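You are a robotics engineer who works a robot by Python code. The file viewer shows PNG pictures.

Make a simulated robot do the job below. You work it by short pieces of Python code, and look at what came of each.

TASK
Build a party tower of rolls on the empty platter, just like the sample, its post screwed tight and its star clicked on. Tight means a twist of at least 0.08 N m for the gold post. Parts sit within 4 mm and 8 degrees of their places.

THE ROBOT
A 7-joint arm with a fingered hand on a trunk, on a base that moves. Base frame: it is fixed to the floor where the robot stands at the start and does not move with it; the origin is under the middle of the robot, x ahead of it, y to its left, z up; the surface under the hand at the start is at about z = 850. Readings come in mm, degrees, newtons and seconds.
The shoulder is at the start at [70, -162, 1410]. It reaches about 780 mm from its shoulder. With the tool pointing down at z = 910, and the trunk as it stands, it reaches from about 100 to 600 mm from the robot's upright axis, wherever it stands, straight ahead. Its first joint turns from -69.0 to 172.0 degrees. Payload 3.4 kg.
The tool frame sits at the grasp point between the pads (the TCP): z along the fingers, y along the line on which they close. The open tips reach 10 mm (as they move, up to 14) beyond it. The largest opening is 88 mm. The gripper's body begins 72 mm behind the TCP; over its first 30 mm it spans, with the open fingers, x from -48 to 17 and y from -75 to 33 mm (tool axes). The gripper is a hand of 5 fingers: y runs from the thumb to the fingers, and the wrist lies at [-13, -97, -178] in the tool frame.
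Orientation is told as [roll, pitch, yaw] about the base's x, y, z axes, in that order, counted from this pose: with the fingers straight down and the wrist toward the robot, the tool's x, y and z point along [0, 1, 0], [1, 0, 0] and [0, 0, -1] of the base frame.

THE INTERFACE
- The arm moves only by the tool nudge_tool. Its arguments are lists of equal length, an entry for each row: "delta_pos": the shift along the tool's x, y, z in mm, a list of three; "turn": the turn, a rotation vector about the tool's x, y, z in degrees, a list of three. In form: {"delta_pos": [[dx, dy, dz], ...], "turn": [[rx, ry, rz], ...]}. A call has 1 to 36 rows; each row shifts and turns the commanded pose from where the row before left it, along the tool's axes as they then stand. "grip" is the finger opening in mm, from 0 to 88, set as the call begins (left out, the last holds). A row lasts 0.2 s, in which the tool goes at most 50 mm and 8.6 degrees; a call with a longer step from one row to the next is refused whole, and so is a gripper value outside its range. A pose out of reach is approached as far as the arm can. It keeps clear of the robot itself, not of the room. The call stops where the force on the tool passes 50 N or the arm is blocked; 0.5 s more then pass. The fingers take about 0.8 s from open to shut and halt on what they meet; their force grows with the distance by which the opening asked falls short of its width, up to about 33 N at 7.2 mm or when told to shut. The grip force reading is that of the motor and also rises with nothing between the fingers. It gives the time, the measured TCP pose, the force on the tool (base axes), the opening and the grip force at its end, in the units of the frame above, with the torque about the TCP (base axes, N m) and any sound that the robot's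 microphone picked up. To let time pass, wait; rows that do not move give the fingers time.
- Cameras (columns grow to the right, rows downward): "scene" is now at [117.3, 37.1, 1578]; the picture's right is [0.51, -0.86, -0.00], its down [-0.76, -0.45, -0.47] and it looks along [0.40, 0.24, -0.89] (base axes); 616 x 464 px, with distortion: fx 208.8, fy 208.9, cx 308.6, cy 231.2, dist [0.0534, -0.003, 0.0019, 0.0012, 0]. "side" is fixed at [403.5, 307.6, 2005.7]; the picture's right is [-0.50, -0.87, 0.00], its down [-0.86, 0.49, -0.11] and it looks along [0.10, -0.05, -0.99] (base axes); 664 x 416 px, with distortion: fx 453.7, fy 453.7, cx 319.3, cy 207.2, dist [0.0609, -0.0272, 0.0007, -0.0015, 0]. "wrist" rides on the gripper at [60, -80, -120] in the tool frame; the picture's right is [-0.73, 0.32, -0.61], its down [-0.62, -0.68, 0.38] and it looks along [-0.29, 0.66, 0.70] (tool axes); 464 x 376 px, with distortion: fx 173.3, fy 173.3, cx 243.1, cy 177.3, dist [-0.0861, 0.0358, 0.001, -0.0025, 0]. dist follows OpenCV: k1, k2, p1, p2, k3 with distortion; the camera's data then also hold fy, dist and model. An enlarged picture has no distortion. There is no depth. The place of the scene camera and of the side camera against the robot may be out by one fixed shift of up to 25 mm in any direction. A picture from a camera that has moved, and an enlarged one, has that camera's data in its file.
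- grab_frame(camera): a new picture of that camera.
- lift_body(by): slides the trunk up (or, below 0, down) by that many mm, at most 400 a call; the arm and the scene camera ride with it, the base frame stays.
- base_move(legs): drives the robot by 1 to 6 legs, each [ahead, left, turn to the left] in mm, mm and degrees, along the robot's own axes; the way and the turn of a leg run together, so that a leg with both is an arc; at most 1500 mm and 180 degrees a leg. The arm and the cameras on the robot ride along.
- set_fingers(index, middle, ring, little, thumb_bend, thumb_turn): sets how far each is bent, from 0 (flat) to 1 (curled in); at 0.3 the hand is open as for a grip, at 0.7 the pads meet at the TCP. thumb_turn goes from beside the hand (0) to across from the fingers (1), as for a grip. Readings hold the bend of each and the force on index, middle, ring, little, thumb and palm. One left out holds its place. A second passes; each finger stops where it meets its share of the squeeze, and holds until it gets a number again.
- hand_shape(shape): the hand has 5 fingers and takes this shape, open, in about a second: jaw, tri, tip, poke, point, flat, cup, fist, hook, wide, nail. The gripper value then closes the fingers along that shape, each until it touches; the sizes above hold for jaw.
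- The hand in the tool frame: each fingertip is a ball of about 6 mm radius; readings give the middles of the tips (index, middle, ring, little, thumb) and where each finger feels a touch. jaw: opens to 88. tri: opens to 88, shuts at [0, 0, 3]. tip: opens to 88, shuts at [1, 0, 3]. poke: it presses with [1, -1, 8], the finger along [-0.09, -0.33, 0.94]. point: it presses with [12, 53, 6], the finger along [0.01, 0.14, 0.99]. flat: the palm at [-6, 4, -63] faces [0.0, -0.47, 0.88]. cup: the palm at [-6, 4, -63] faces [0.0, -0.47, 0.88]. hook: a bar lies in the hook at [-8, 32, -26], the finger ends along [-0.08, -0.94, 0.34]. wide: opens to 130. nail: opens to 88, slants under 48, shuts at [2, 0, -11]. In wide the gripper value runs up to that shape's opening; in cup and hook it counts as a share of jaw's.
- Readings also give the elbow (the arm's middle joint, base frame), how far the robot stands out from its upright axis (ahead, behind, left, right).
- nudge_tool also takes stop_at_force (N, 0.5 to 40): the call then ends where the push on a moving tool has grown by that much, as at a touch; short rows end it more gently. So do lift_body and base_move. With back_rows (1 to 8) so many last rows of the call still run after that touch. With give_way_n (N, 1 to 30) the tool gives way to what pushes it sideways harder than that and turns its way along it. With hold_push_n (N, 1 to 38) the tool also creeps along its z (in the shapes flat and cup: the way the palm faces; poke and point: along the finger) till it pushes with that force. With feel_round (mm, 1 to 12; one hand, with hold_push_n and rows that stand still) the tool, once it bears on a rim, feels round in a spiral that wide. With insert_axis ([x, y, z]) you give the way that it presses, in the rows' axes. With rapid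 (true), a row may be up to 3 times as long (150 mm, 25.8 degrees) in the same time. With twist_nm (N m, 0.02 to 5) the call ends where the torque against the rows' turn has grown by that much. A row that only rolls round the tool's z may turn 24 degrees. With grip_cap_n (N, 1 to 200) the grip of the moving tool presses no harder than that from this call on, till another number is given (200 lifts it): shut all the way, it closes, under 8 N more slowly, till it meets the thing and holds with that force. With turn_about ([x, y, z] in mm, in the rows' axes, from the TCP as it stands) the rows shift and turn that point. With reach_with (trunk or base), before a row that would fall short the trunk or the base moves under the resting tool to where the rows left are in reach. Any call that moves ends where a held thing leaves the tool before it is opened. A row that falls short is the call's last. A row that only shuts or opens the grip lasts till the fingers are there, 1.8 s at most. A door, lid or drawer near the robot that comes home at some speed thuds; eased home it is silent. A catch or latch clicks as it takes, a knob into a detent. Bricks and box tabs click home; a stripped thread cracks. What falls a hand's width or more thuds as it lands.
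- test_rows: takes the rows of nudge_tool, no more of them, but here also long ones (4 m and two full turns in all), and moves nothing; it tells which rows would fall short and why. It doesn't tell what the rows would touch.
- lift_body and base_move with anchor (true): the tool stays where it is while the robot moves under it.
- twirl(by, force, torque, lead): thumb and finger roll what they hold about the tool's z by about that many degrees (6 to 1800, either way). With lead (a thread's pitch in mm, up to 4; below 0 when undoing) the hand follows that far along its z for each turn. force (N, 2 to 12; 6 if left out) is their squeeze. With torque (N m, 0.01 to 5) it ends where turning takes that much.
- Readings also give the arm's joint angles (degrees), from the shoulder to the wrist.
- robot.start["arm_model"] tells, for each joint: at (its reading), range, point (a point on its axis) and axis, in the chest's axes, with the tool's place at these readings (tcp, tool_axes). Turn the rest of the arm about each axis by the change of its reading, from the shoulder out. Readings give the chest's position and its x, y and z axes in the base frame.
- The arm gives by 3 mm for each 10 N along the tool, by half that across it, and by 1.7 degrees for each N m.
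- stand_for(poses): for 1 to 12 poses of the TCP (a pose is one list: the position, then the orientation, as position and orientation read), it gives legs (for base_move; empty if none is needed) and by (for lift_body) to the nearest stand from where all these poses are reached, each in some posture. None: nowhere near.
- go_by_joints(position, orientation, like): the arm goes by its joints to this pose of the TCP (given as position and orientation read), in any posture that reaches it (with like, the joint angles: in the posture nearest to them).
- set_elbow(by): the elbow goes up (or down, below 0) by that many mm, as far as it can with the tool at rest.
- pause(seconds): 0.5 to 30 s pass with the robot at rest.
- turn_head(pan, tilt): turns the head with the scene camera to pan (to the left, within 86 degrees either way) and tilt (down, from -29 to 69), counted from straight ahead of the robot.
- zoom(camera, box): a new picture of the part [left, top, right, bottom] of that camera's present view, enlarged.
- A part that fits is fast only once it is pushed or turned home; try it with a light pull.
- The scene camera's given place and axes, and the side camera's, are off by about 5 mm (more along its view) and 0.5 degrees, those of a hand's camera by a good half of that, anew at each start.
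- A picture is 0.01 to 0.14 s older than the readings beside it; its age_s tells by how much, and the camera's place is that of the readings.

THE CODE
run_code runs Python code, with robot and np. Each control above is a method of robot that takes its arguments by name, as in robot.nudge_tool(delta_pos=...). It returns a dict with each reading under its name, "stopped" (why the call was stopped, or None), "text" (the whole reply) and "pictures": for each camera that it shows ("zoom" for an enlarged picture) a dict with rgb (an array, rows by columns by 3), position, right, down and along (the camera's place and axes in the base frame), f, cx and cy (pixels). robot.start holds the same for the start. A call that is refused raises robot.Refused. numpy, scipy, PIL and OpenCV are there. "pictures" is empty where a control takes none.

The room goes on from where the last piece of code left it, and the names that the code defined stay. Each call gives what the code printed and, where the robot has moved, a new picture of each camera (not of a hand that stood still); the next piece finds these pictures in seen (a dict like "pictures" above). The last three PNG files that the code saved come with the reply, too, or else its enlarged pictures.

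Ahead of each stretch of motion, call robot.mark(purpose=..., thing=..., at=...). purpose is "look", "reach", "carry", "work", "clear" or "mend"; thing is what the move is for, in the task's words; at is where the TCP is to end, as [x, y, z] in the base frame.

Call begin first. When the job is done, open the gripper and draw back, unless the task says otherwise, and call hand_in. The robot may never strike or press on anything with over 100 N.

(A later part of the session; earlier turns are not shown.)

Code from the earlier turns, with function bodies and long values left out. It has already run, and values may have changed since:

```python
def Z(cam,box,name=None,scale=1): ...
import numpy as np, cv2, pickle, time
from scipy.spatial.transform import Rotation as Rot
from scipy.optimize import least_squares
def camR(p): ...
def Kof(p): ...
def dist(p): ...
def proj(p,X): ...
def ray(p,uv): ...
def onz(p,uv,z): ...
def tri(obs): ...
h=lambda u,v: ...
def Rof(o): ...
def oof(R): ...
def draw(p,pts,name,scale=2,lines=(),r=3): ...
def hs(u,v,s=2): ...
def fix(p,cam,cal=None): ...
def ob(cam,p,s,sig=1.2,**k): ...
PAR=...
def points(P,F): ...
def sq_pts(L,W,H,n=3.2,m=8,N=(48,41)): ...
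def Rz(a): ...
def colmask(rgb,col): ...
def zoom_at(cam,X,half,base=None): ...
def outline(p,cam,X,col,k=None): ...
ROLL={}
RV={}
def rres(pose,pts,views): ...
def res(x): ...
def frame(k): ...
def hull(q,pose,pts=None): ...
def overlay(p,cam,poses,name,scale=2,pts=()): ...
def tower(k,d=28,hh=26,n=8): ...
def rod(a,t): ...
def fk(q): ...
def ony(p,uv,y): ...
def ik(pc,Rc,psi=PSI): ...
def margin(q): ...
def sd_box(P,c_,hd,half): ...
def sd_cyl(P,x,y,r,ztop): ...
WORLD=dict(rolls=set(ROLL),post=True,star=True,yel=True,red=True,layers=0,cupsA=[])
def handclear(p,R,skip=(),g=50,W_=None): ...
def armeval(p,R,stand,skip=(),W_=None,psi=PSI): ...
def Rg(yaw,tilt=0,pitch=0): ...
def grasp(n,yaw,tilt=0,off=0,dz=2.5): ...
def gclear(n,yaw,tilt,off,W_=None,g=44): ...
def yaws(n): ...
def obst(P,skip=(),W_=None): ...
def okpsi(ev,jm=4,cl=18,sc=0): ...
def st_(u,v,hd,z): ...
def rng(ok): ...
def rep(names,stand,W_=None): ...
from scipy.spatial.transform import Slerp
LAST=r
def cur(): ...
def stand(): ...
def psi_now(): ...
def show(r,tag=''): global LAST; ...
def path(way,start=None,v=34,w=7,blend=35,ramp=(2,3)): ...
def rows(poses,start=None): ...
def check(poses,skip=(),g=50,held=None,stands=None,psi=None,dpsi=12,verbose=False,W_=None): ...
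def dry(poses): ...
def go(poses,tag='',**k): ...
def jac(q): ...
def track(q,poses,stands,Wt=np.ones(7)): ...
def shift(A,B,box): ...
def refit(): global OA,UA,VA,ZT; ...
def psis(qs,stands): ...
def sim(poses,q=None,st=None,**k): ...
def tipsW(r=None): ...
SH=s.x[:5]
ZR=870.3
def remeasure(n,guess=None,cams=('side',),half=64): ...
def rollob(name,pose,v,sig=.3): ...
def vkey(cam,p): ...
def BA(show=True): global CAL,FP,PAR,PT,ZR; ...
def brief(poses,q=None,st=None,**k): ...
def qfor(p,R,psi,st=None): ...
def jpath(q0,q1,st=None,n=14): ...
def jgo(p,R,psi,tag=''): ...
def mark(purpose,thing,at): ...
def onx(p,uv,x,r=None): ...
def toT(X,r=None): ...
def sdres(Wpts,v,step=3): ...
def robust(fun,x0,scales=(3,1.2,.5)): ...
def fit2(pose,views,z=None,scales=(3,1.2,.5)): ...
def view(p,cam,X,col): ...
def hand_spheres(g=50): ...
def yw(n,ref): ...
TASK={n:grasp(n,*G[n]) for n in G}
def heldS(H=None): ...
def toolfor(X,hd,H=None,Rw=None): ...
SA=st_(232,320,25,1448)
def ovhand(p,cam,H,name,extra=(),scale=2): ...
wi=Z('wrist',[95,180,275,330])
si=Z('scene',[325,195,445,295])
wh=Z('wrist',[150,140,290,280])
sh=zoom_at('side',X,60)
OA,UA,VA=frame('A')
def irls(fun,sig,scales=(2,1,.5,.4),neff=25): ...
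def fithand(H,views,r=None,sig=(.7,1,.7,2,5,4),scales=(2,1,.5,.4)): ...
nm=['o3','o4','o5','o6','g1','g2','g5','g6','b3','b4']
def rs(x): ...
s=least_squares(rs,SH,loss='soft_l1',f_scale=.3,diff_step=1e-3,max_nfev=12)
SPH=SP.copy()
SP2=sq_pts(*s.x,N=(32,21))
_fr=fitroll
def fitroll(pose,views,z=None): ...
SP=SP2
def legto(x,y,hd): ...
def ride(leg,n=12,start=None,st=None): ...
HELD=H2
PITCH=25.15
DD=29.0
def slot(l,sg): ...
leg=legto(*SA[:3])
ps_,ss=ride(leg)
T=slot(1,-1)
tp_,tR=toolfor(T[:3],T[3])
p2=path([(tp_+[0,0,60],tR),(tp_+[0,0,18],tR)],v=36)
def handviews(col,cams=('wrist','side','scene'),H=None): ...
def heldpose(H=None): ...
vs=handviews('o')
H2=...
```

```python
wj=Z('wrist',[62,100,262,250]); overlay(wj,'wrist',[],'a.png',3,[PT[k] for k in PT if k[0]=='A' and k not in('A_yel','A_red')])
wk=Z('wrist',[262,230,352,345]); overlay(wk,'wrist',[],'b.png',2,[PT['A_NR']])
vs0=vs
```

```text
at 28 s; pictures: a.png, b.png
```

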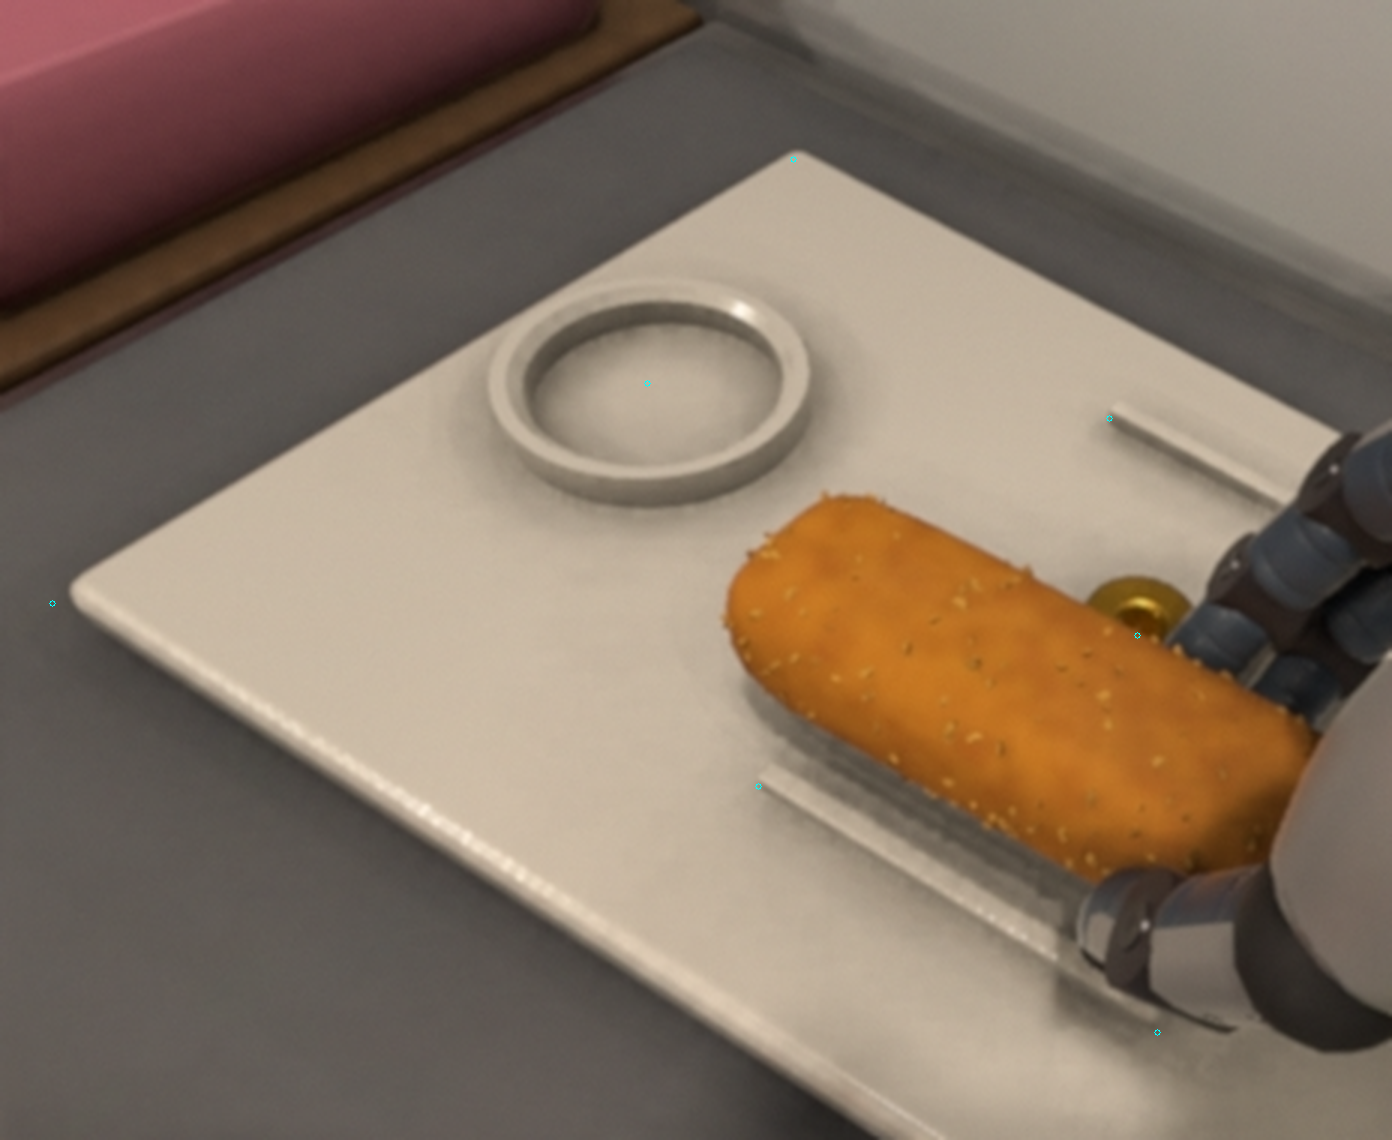

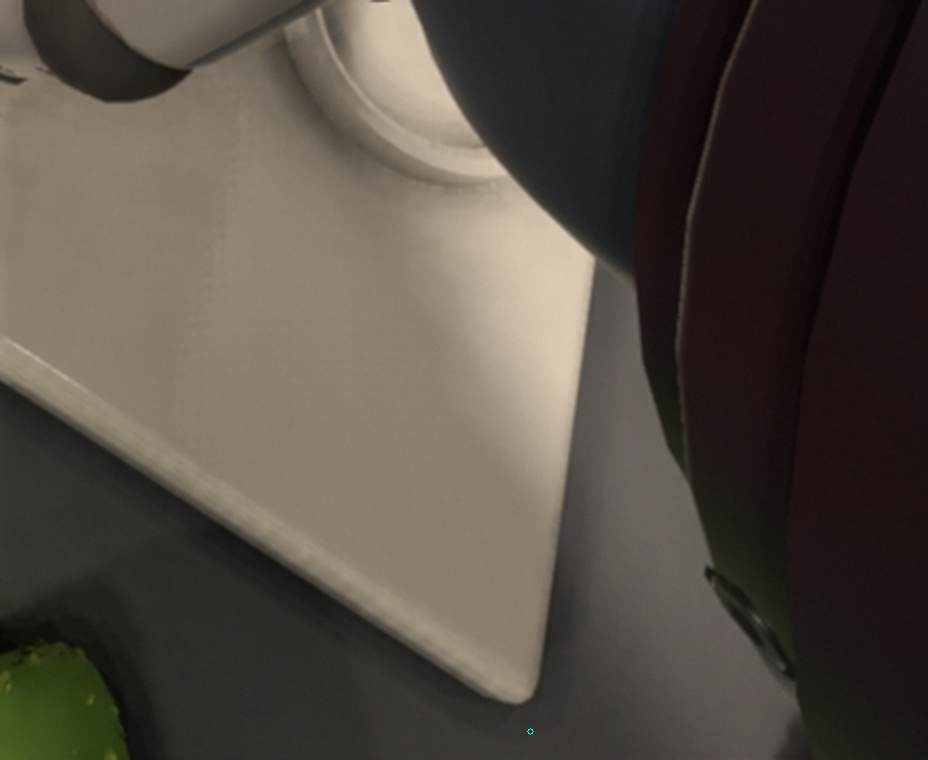

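```python
ob('wrist',wj,3,sig=1,A_NL=(71,590),A_FL=(798,150),A_ringL=(651,378),A_ribFL=(1116,407),A_ribNL=(764,772),A_ribNR=(1155,1014),A_sock=(1143,621))
ob('wrist',wk,2,sig=2.5,A_NR=(531,696))
ob('side',vs[1][1],2,A_sock=(575,265),A_ribFL=(249,146),A_ribNL=(590,638))
ob('scene',vs[2][1],2,sig=1.5,A_sock=(764,339),A_ribNL=(309,417))
BA(); ZT=ZR-12.6; OA,UA,VA=frame('A')
for n in WORLD['rolls']: ROLL[n],_=fitroll(ROLL[n],RV[n],ZR)
T=slot(1,-1)
for v in ([vs[0]],vs[1:],vs):
    H2,x,e_=fithand(HELD,v); X,an=heldpose(H2); print(x,e_,'err',(X-T[:3])@np.c_[UA,VA,[0,0,1]],an-[0,0,T[3]])
```

```text
{'side': array([-0.27, -0.18, -0.07, -1.31, -1.63, -6.19]), 'scene': array([ 0.08, -0.4 ,  0.09, -2.01, -0.04,  4.29]), 'wrist': array([ 0.27, -0.18, -0.  ,  4.95,  2.88, -2.56]), 'shift': array([-5.77, -2.17,  7.98])}
Ax 607.0(0.7), Ay 555.1(0.5), Ah 6.2(0.1), Bx 522.9(0.5), By -33.8(0.5), Bh 8.9(0.1), z0 869.1(1.2), a 138.8(0.2), b 78.7(0.2), ring 102.2(0.2), hring 8.5(0.5), rib 49.5(0.2), ribl 34.5(0.1), hrib 4.7(0.4), hsock 15.8(0.5), hdip 32.7(0.9), px 580.3(0.6), py 230.1(0.5), pz 1096.6(1.3), psh 1084.0(1.3), phz 876.5(1.8), zdip 891.6(1.4), zr 870.7(1.2)
{'red': array([454.02, 530.9 , 891.57]), 'yel': array([734.62, 257.84, 891.61]), 'sign': array([619.94,  37.1 , 862.57]), 'star': array([496.47, 217.36, 912.79]), 'sR': array([ 526.88,  -56.22, 1130.84]), 'sL': array([ 518.77,  -11.87, 1131.64]), 'sT': array([ 521.99,  -33.36, 1149.67]), 'signR': array([637.25, -71.37, 863.17]), 'signN': array([609.61, -75.94, 875.2 ])}
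{('scene', 117, 37, 1578): array([-0.  ,  0.01, -0.  , -0.01,  0.04,  0.05]), ('scene', 122, 136, 1578): array([ 0.02, -0.04, -0.01,  0.11,  0.06, -0.07]), ('scene', 123, 137, 1578): array([-0.01,  0.  ,  0.01, -0.01, -0.07,  0.03]), ('scene', 213, 429, 1617): array([-0.01, -0.  ,  0.01, -0.01, -0.03, -0.05]), ('scene', 254, 148, 1578): array([ 0.  ,  0.01,  0.01, -0.04, -0.03,  0.04]), ('scene', 264, 440, 1616): array([ 0.01,  0.02, -0.01, -0.07,  0.02,  0.01]), ('wrist', 407, -68, 1144): array([ 0.01, -0.05,  0.01,  0.38,  0.  ,  0.09]), ('wrist', 496, -94, 1175): array([ 0.  ,  0.02, -0.02,  0.11,  0.04,  0.01]), ('wrist', 508, 510, 1039): array([ 0.05,  0.03, -0.  , -0.12,  0.45, -0.43]), ('wrist', 537, 511, 1253): array([-0.07, -0.03, -0.01,  0.23, -0.49,  0.09]), ('wrist', 628, -84, 1175): array([ 0.02, -0.03,  0.01,  0.19,  0.13,  0.05]), ('wrist', 629, -75, 1040): array([-0.04,  0.02, -0.02, -0.56, -0.61,  0.29]), ('wrist', 664, -55, 1042): array([ 0.03,  0.03,  0.02, -0.22,  0.45, -0.16])}
scene B_red [-0.54 -2.49]
scene B_ribNR [-0.38  2.05]
wrist B_yel [2.83 0.63]
wrist T3_1 [-3.11  0.54]
wrist A_ringL [ 1.13 -1.29]
[ 0.25 -2.03  0.69 -0.18  1.52  0.72] 0.66 err [-0.74 -0.61 16.01] [0.05 1.4  0.92]
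[-0.24 -1.32  0.64 -0.45 -0.42  1.24] 0.66 err [-1.62 -1.05 16.69] [-0.24 -0.54  1.43]
[-0.31 -1.34  1.41 -0.54  0.95  1.11] 0.63 err [-1.55 -1.16 16.94] [-0.31  0.84  1.3 ]
at 28 s; pictures: none, as the robot has not moved
```

```python
HELD=H2; tp_,tR=toolfor(T[:3],T[3]); p0,Rc=cur(); print(tp_,oof(tR))
pp=path([(tp_+[0,0,8],tR),(tp_+[0,0,-2],tR)],v=5,blend=4,ramp=(0,1))
r=go(pp,stop_at_force=2.5); print(r['fingertips'])
vs=handviews('o')
for v in ([vs[0]],vs[1:],vs):
    H2,x,e_=fithand(HELD,v); X,an=heldpose(H2); print(x,e_,'err',(X-T[:3])@np.c_[UA,VA,[0,0,1]],an-[0,0,T[3]])
for v,nm_ in zip(vs[:2],'abc'): ovhand(v[1],v[0],H2,nm_+'.png',[T])
```

```text
[580.23 529.53 884.63] [27.37  2.32 12.63]
 t 29.9 p [580.8, 528.4, 885.9] o [27.3, 2.0, 12.6] F [-0.2, 0.1, 0.4] gap 26.7 gf 9.3 ff [3.7, 4.4, 0.0, 0.0, 8.0, 0.1] | q [9.5, 15.8, -45.2, 74.2, -5.2, -31.4, 76.4] psi 38.0 stand [ 173.4  355.4   25.  1448.9] STOP: stopped in row 5: the force on the tool changed by as much as was asked; the commanded pose now lies on the row's line, as far along as the tool got
   extra {'touch': [[5.8, 15.7, 2.7], [-6.7, 15.0, 2.5], None, None, [0.1, -15.6, 2.1]], "joints allow a turn about the tool's z of": [70.0, -90.0], 'stopped in row 5': "the force on the tool changed by as much as was asked; the commanded pose now lies on the row's line, as far along as the tool got"}
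[[7.0, 20.0, 2.5], [-7.4, 18.6, 3.9], [-21.9, -4.4, -54.7], [-31.0, -4.8, -59.8], [0.7, -20.4, 2.0]]
[ 0.67 -0.01  0.18 -0.23 -1.52  0.55] 0.61 err [ 0.27 -0.51  2.  ] [-0.56 -1.49  0.53]
[ 1.01  0.25  0.36 -0.46 -0.25 -0.36] 0.65 err [ 0.35 -0.18  1.71] [-0.78 -0.22 -0.38]
[ 1.13  0.25  0.45 -0.75 -0.21 -0.3 ] 0.65 err [ 0.34 -0.05  1.79] [-1.07 -0.18 -0.33]
at 30 s; pictures: scene, wrist, side, a.png, b.png
```

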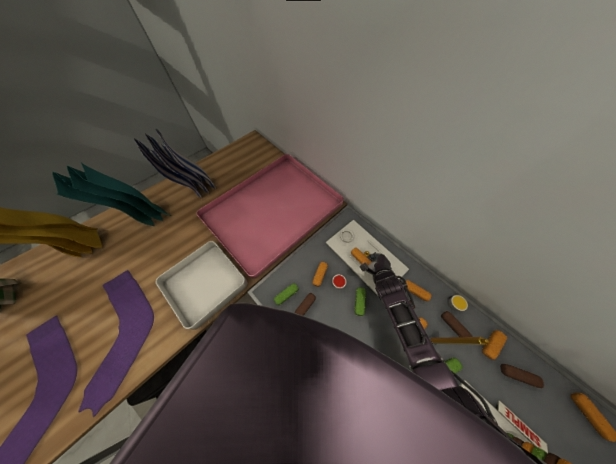

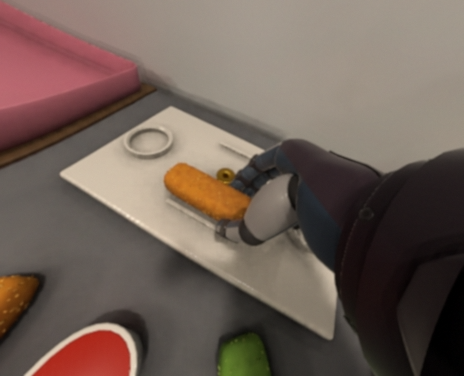

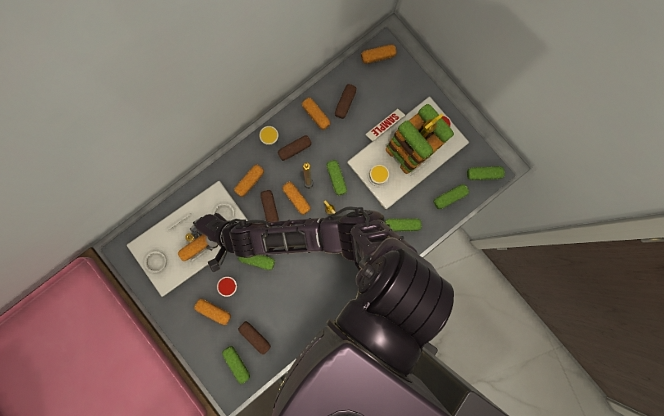

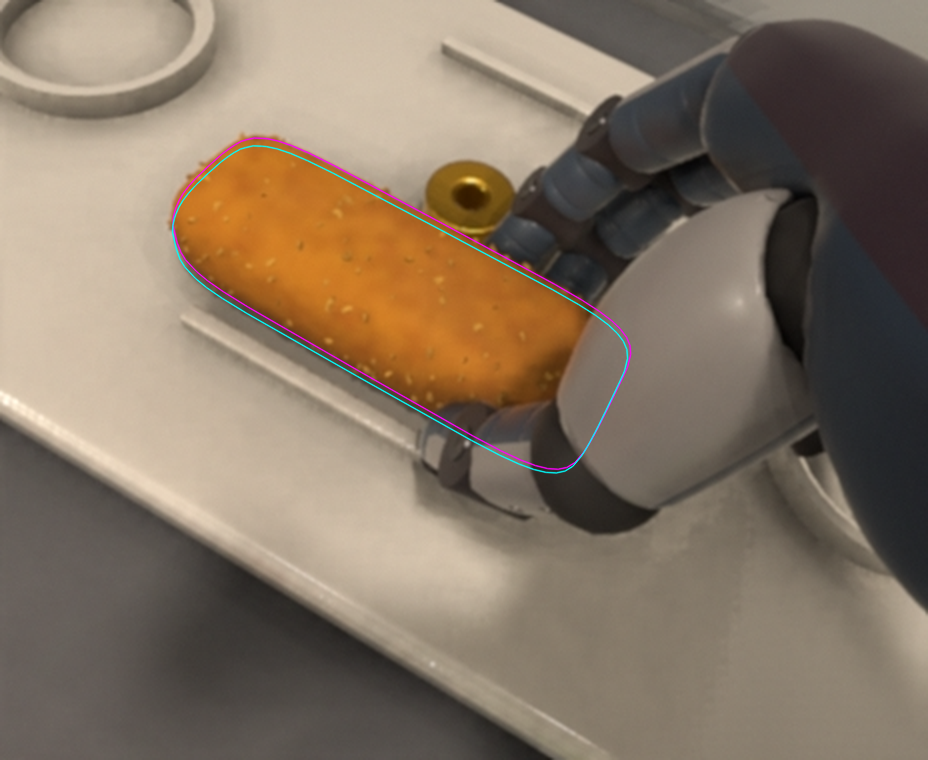

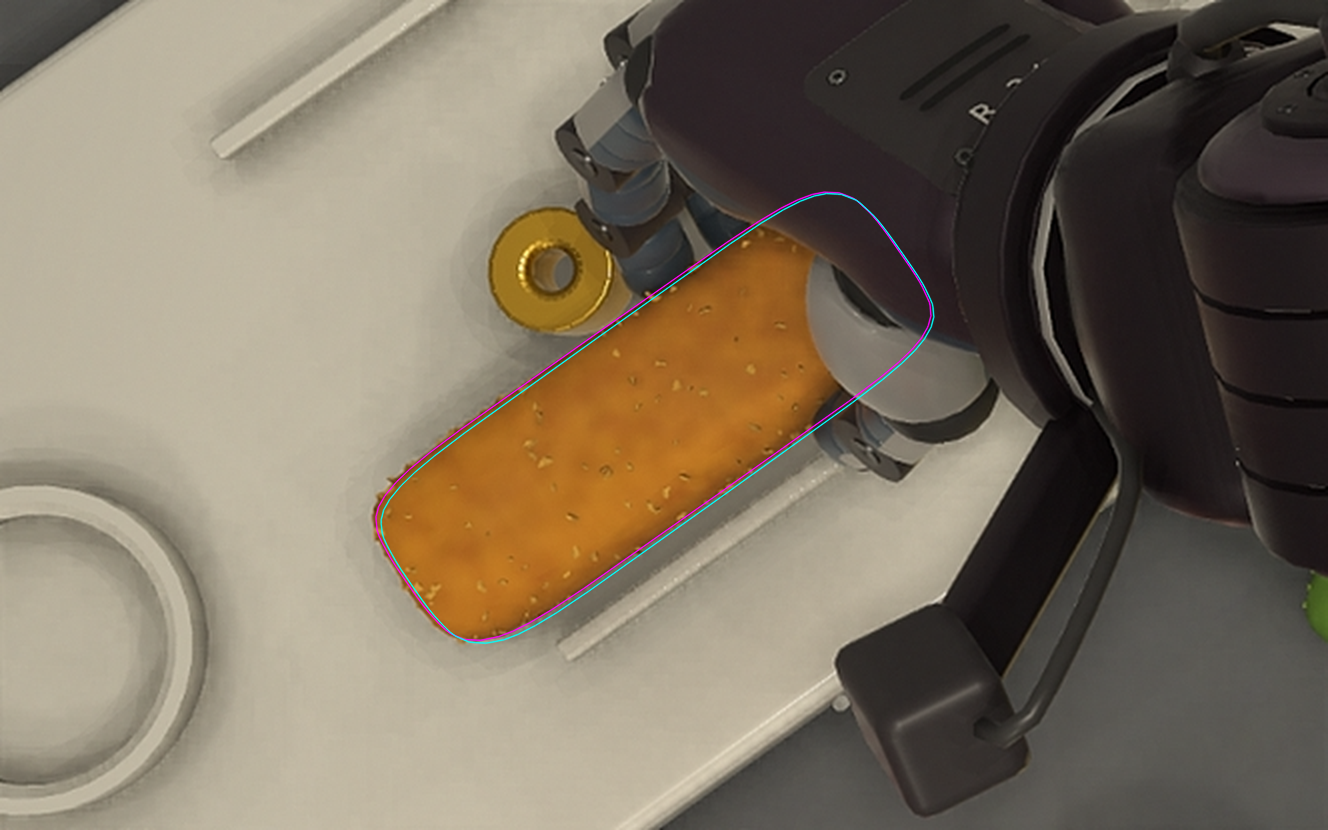

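```python
PLACED={}
_ob2=obst
def obst(P,skip=(),W_=None):
    D=_ob2(P,skip,W_)
    if 'platter' not in skip:
        D['platter']=np.minimum(sd_box(P,OA-[0,0,6],PAR['Ah'],np.array([79,139,6])),np.minimum(*[sd_cyl(P,*(OA+s_*102.2*VA)[:2],27,OA[2]+8.6) for s_ in(1,-1)]))
    OB=frame('B')[0]; D['platterB']=sd_box(P,OB+[8,0,-3],PAR['Bh'],np.array([92,139,8]))
    for k,x in PLACED.items():
        if k not in skip: D[k]=sd_box(P,x[:3],x[3],np.array([38,8.7,5.6]))-7
    for n in (W_ or WORLD)['rolls']:
        if n not in skip: D[n]=sd_box(P,ROLL[n][:3],ROLL[n][3],np.array([38,8.7,5.6]))-7
    return D
PLACED['s1-']=T.copy()
def gopts(n,yaw,tilts,offs,g=44):
    for off in offs: print('  off',off,[(t_,)+tuple(gclear(n,yaw,t_,off,None,g)) for t_ in tilts])
def grasp(n,yaw,tilt=0,off=0,dz=4.):
    return ROLL[n][:3]+Rof([0,0,yaw])[:,0]*off+[0,0,dz],Rg(yaw,tilt)
print(yw('o4',0)); gopts('o4',yw('o4',0),(-25,-15,-8,0),(-21,21))
print(yw('o6',90)); gopts('o6',yw('o6',90),(-15,0,20),(-21,0,21))
print(yw('o3',90)); gopts('o3',yw('o3',90),(-25,-15,0),(-21,0,21))
```

```text
20.367827347621898
  off -21 [(-25, 11.0, 'b3', 26), (-15, 12.6, 'b3', 26), (-8, 13.7, 'b3', 26), (0, 8.4, 'post', 0)]
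  off 21 [(-25, 12.8, 'b3', 27), (-15, 12.2, 'b3', 26), (-8, 11.2, 'b3', 26), (0, 10.0, 'b3', 26)]
122.67724966632937
  off -21 [(-15, 13.1, 'red', 26), (0, 15.0, 'red', 26), (20, 17.9, 'red', 26)]
  off 0 [(-15, 7.2, 'red', 26), (0, 7.4, 'red', 26), (20, 8.3, 'red', 26)]
  off 21 [(-15, 12.2, 'red', 26), (0, 10.6, 'red', 26), (20, 8.9, 'red', 26)]
98.78221685057267
  off -21 [(-25, 31.3, 'b1', 25), (-15, np.float64(31.8), 'own', 0), (0, 8.5, 'wallB', 0)]
  off 0 [(-25, 14.1, 'b1', 26), (-15, 16.3, 'b1', 26), (0, 19.4, 'b1', 26)]
  off 21 [(-25, -0.5, 'b1', 26), (-15, 1.1, 'b1', 26), (0, 3.4, 'b1', 26)]
at 30 s; pictures: none, as the robot has not moved
```

```python
def release(thing,up=42,g=38,extra=None):
    p0,Rc=cur(); end=p0+[0,0,up]; mark('clear',thing,end)
    pp=[(p0,Rc)]*2+path([(end,Rc)],v=20,ramp=(2,1))
    return go(pp,'release',grip=g)
def checkplaced(key,col,cams=('side','wrist','scene'),img=True):
    T=PLACED[key]; vs=[]
    for cam in cams:
        try: p=zoom_at(cam,T[:3],70); vs.append(view(p,cam,T,col))
        except Exception as ex: print(cam,'no view')
    def fun(x,vs): return np.concatenate([sdres(SP@Rz(T[3]+x[3]).T+T[:3]+x[0]*UA+x[1]*VA+[0,0,x[2]],v) for v in vs])
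    for v in vs:
        x,e_=irls(lambda x:fun(x,[v]),(3,3,.5,4)); print('  placed',key,v[0],x,e_)
    if img:
        for v,nm_ in zip(vs[:2],'ab'): overlay(v[1],v[0],[T],nm_+'.png',1.5)
    return vs
release('orange roll, first layer'); _=checkplaced('s1-','o')
GR=('o4',yw('o4',0),-12,-21); pg,Rg_=grasp(*GR); p0,Rc=cur()
pp=path([((p0+pg)/2+[0,0,45],Slerp([0,1],Rot.from_matrix([Rc,Rg_]))(.5).as_matrix()),(pg+[0,0,40],Rg_)]); q1=sim(pp,g=46); dry(pp)
print(brief([(pg+[0,0,z_],Rg_) for z_ in(30,20,10,0)],q1,skip=('o4',),g=46)[2])
```

```text
release t 33.0 p [581.8, 528.4, 929.1] o [27.3, 2.0, 12.6] F [-0.5, 0.8, -0.6] gap 37.6 gf 0.0 ff [0.0, 0.0, 0.0, 0.1, 0.0, 0.0] | q [8.9, 19.3, -44.8, 86.5, -1.6, -40.7, 74.6] psi 41.0 stand [ 173.5  355.4   25.  1448.9]  
   extra {"joints allow a turn about the tool's z of": [60.0, -120.0]}
  placed s1- side [ 0.11  0.64 -0.03 -0.67] 0.8
  placed s1- wrist [ 0.01 -0.27  0.03 -0.4 ] 0.62
  placed s1- scene [ 0.53 -0.02  0.02 -0.48] 0.57
psi [42. 44. 48. 52. 56. 58. 60. 62. 62.] q end [ 14.  37. -51.  87.  -4. -55.  58.]
9 rows {'hand': (25.4, 'o4', 19, 8), 'arm': (14.7, 'post', 8), 'joint': (25.2, 6, 5), 'self': (68.8, 0)}
every row is in reach
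{'hand': (12.6, 'b3', 26, 3), 'arm': (6.6, 'post', 3), 'joint': (27.6, 6, 0), 'self': (86.7, 3)}
at 33 s; pictures: scene, wrist, side, a.png, b.png
```

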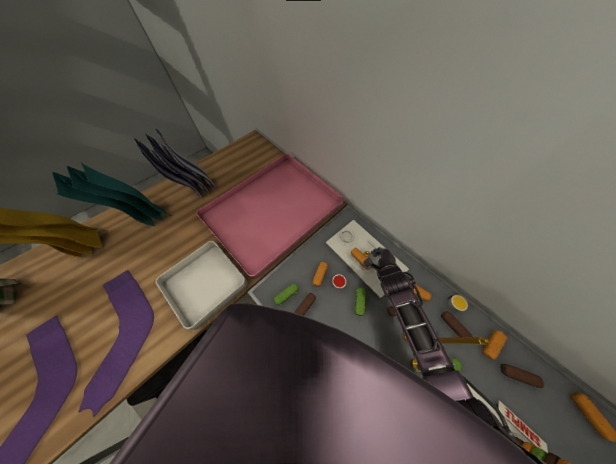

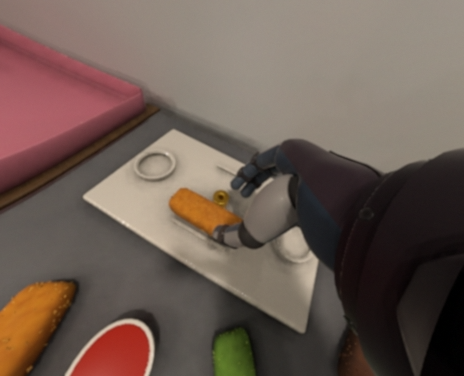

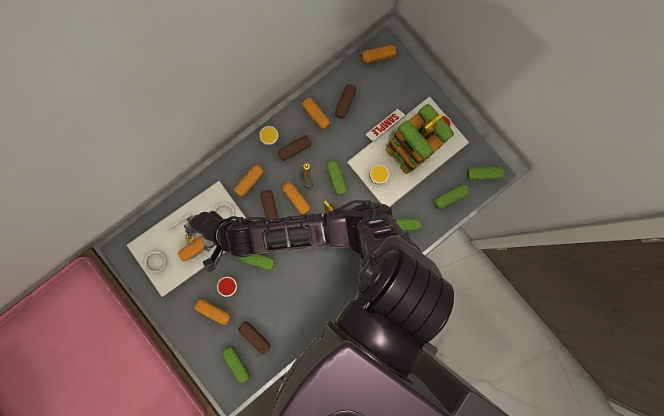

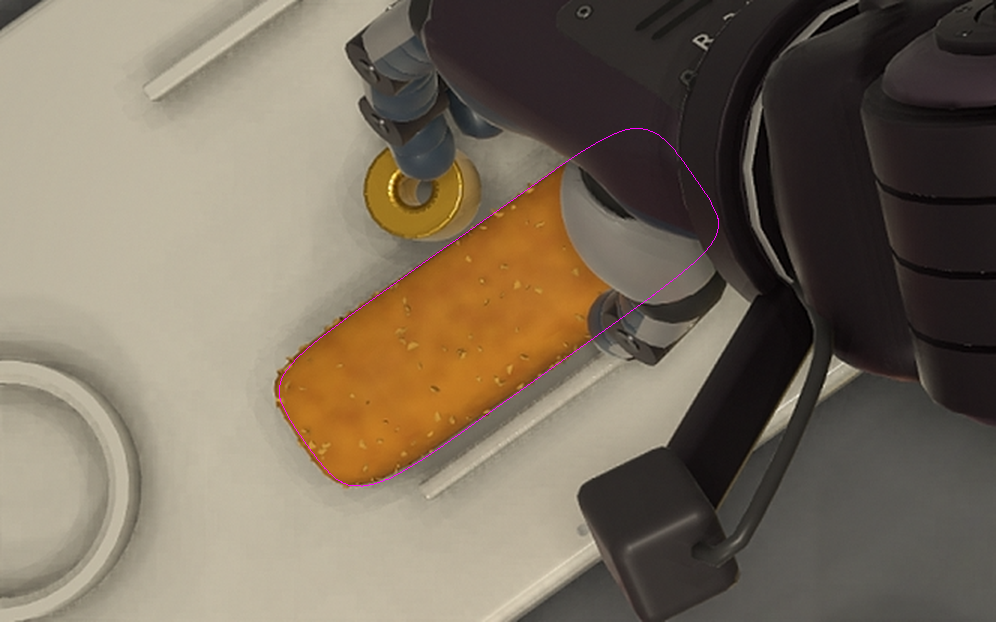

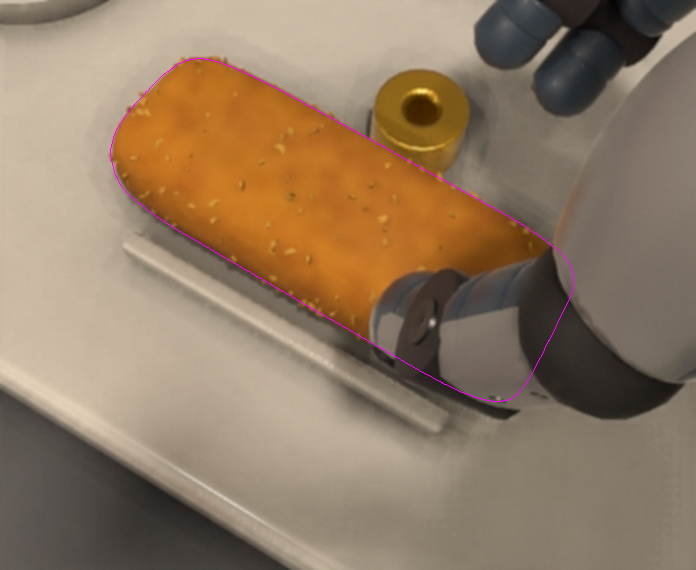

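```python
def mid(Ra,Rb,t=.5): return Slerp([0,1],Rot.from_matrix([Ra,Rb]))(t).as_matrix()
GR=('o4',yw('o4',0),-8,21); pg,Rg_=grasp(*GR); p0,Rc=cur()
pp=path([((p0+pg)/2+[0,0,40],mid(Rc,Rg_)),(pg+[0,0,40],Rg_)]); q1=sim(pp,g=46)
w=brief([(pg+[0,0,z_],Rg_) for z_ in(30,20,10,0)],q1,skip=('o4',),g=46)[2]; print(w)
def lookroll(n,img=True):
    x=ROLL[n]; out={}
    for cam in('side','wrist'):
        try:
            p=zoom_at(cam,x[:3],70); v=view(p,cam,x,n[0])
            d_,e_=irls(lambda d_:sdres(SP@Rz(x[3]+d_[2]).T+x[:3]+[d_[0],d_[1],0],v),(5,5,6),(4,2,1,.5)); print('  ',n,cam,d_,e_); out[cam]=(d_,e_)
            if img: overlay(p,cam,[x],{'side':'a.png','wrist':'b.png'}[cam],1.5,tipsW())
        except Exception as ex: print(cam,'no view',ex)
    return out
if w['arm'][0]>18 and dry(pp):
    mark('reach','orange roll',pg); r=go(pp,grip=46); o=lookroll('o4')
```

```text
psi [42. 44. 48. 52. 54. 56. 58. 58.] q end [ 15.  33. -51.  87.  -4. -56.  60.]
8 rows {'hand': (25.7, 'o4', 19, 7), 'arm': (31.2, 'post', 7), 'joint': (25.0, 6, 6), 'self': (68.6, 0)}
{'hand': (10.8, 'b3', 26, 3), 'arm': (28.0, 'post', 2), 'joint': (26.9, 6, 0), 'self': (81.0, 3)}
every row is in reach
 t 35.0 p [653.5, 377.7, 913.4] o [-7.9, 0.4, 20.2] F [0.0, -0.1, 0.5] gap 44.6 gf 0.1 ff [0.0, 0.0, 0.1, 0.0, 0.0, 0.0] | q [14.3, 32.6, -50.5, 87.4, -4.0, -56.7, 59.0] psi 58.0 stand [ 173.5  355.4   25.  1448.1]  
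   extra {"joints allow a turn about the tool's z of": [70.0, -50.0]}
   o4 side [ 0.06 -0.11 -0.01] 0.67
   o4 wrist [ 0.15 -0.41 -0.13] 0.72
at 35 s; pictures: scene, wrist, side, a.png, b.png
```

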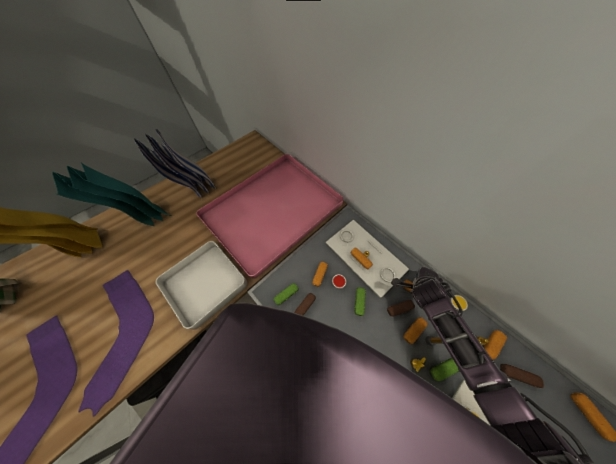

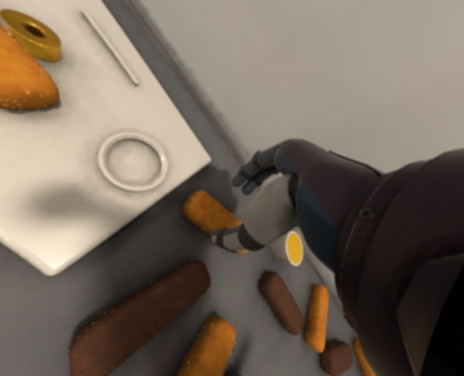

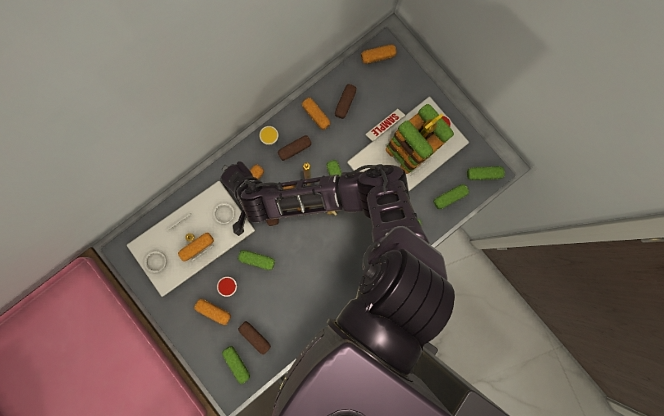

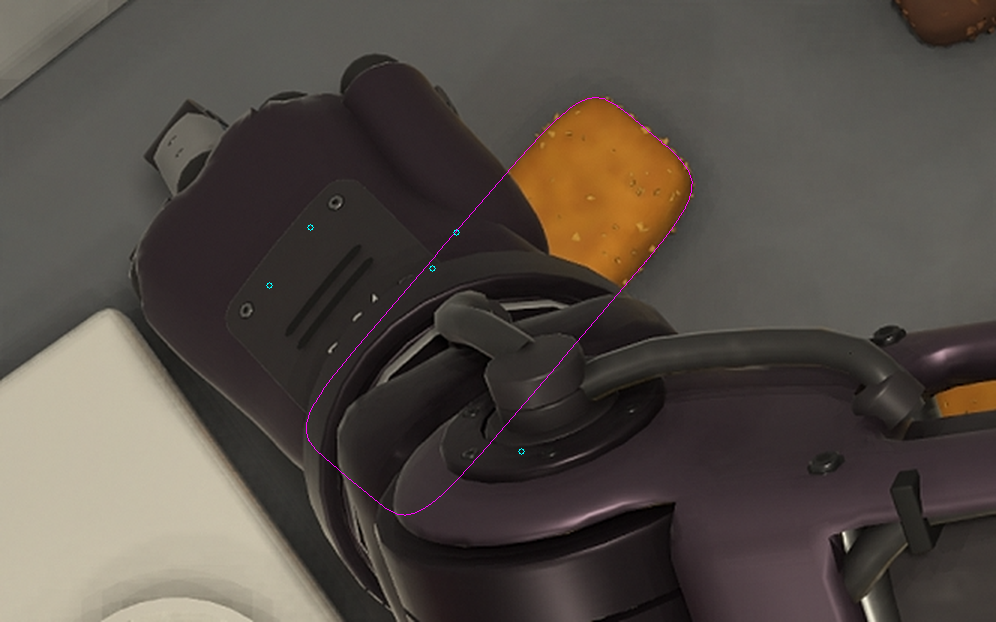

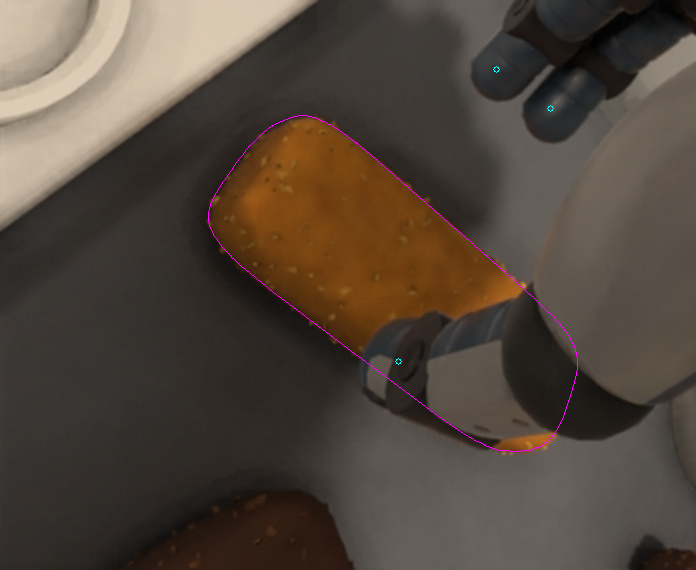

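```python
def pick(n,pg,Rg_,thing,cap=9):
    global HELD
    mark('reach',thing,pg)
    p0,Rc=cur(); pp=path([(np.r_[pg[:2],pg[2]+.6*(p0[2]-pg[2])],Rg_),(pg,Rg_)],v=10,blend=6,ramp=(0,1))
    r=go(pp,'down',stop_at_force=6)
    if r['stopped']: return False
    o=lookroll(n,False)
    if max([np.linalg.norm(d_[:2]) for d_,e_ in o.values() if e_>.4] or [0])>4: print('roll has moved'); return False
    r=show(robot.nudge_tool(delta_pos=[[0,0,0]],turn=[[0,0,0]],grip=0,grip_cap_n=cap),'close')
    ff=r['finger forces']
    if not(24<r['finger_gap']<32 and ff[4]>2 and min(ff[:2])>.8): print('odd grip'); return False
    o=lookroll(n,False); x=ROLL[n].copy(); good=[d_ for d_,e_ in o.values() if e_>.45]
    if good: d_=np.mean(good,0); x[:2]+=d_[:2]; x[3]+=d_[2]
    p0,Rc=cur(); Q=Rc.T@Rz(x[3])
    if Q[0,0]<0: Q=Q@Rz(180)
    HELD=(Rc.T@(x[:3]-p0),Q); WORLD['rolls'].discard(n); return True
def target(l,sg):
    T=slot(l,sg); T[2]+=ZOFF; return (T,)+toolfor(T[:3],T[3]+(0 if l%2==1 else 180))
ZOFF=1.
def measure(col,T,img=True):
    global HELD
    vs=handviews(col); hd=T[3]
    for v in ([vs[0]],vs[1:],vs):
        if not v: continue
        H2,x,e_=fithand(HELD,v); X,an=heldpose(H2); an[2]=(an[2]-hd+90)%180-90; print('  ',[q[0] for q in v],x,e_,'err',(X-T[:3])@np.c_[UA,VA,[0,0,1]],an)
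    if img:
        for v,nm_ in zip(vs,'abc'): ovhand(v[1],v[0],H2,nm_+'.png',[T],1 if False else 2)
    return H2
ok=pick('o4',pg,Rg_,'orange roll')
if ok:
    T,tp_,tR=target(1,1); p0,Rc=cur(); print(tp_,oof(tR))
    pp=path([(p0+[0,0,55],Rc),(tp_+[0,-30,65],tR),(tp_+[0,0,45],tR),(tp_+[0,0,18],tR)],blend=25); sim(pp[2:],held=heldS(),g=30)
    if dry(pp): mark('carry','orange roll, first layer',tp_); r=go(pp); H2=measure('o',T)
```

```text
down t 37.0 p [654.2, 380.1, 874.3] o [-8.1, -0.2, 20.6] F [0.1, 0.1, 0.2] gap 44.6 gf 0.1 ff [0.0, 0.1, 0.0, 0.1, 0.1, 0.0] | q [14.7, 28.6, -52.0, 76.4, -8.6, -48.8, 62.1] psi 57.0 stand [ 173.5  355.7   25.  1448. ]  
   extra {"joints allow a turn about the tool's z of": [90.0, -50.0]}
   o4 side [-0.02 -0.15  0.15] 0.72
   o4 wrist [0.35 0.03 0.45] 0.64
close t 38.5 p [654.0, 380.1, 874.3] o [-8.0, -0.2, 20.6] F [-0.3, -0.1, -0.4] gap 25.7 gf 9.5 ff [4.8, 4.5, 0.0, 0.0, 9.0, 0.0] | q [14.6, 28.6, -52.0, 76.5, -8.6, -48.8, 62.1] psi 57.0 stand [ 173.5  355.7   25.  1447.9]  
   extra {'mean force': [0.16, 0.07, -0.12], 'touch': [[6.5, 14.8, 3.1], [-6.9, 14.6, 3.7], None, None, [0.6, -16.6, 3.3]], "joints allow a turn about the tool's z of": [90.0, -50.0]}
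   o4 side [-0.23 -0.22 -0.42] 0.7
   o4 wrist [-0.31 -0.12 -1.13] 0.61
[633.77 580.99 886.28] [-8.   -0.2   7.18]
psi [56. 50. 46. 42. 40. 38. 38. 38. 38.] q end [ 32.  -7. -55.  43. -17. -62.  76.]
9 rows {'hand': (17.9, 's1-', 27, 8), 'held': (15.1, 'platter', 8), 'arm': (46.2, 'post', 0), 'joint': (5.7, 6, 4), 'self': (10.5, 8)}
every row is in reach
 t 41.1 p [634.2, 580.8, 904.5] o [-8.3, 0.0, 7.2] F [-0.2, -0.6, -0.6] gap 24.9 gf 9.1 ff [4.7, 4.1, 0.0, 0.1, 8.9, 0.1] | q [34.0, -5.4, -61.5, 43.1, -12.1, -63.5, 78.6] psi 46.0 stand [ 174.8  357.5   25.  1447.7]  
   extra {'touch': [[7.1, 15.7, 2.7], [-6.3, 14.9, 2.7], None, None, [0.2, -15.9, 2.8]], "joints allow a turn about the tool's z of": [10.0, -70.0]}
   ['wrist'] [ 0.78  1.   -0.81 -0.23 -1.9  -0.19] 0.63 err [-0.68  0.55 16.79] [-0.03 -1.6  -0.18]
   ['side', 'scene'] [ 0.24 -0.6   0.09 -0.34 -3.81  0.58] 0.37 err [ 1.23  0.07 16.94] [-0.17 -3.51  0.59]
   ['wrist', 'side', 'scene'] [ 0.43 -0.13 -1.53 -0.08  0.33  0.64] 0.42 err [ 0.78  0.16 16.94] [0.12 0.63 0.65]
at 41 s; pictures: scene, wrist, side, a.png, b.png, c.png
```

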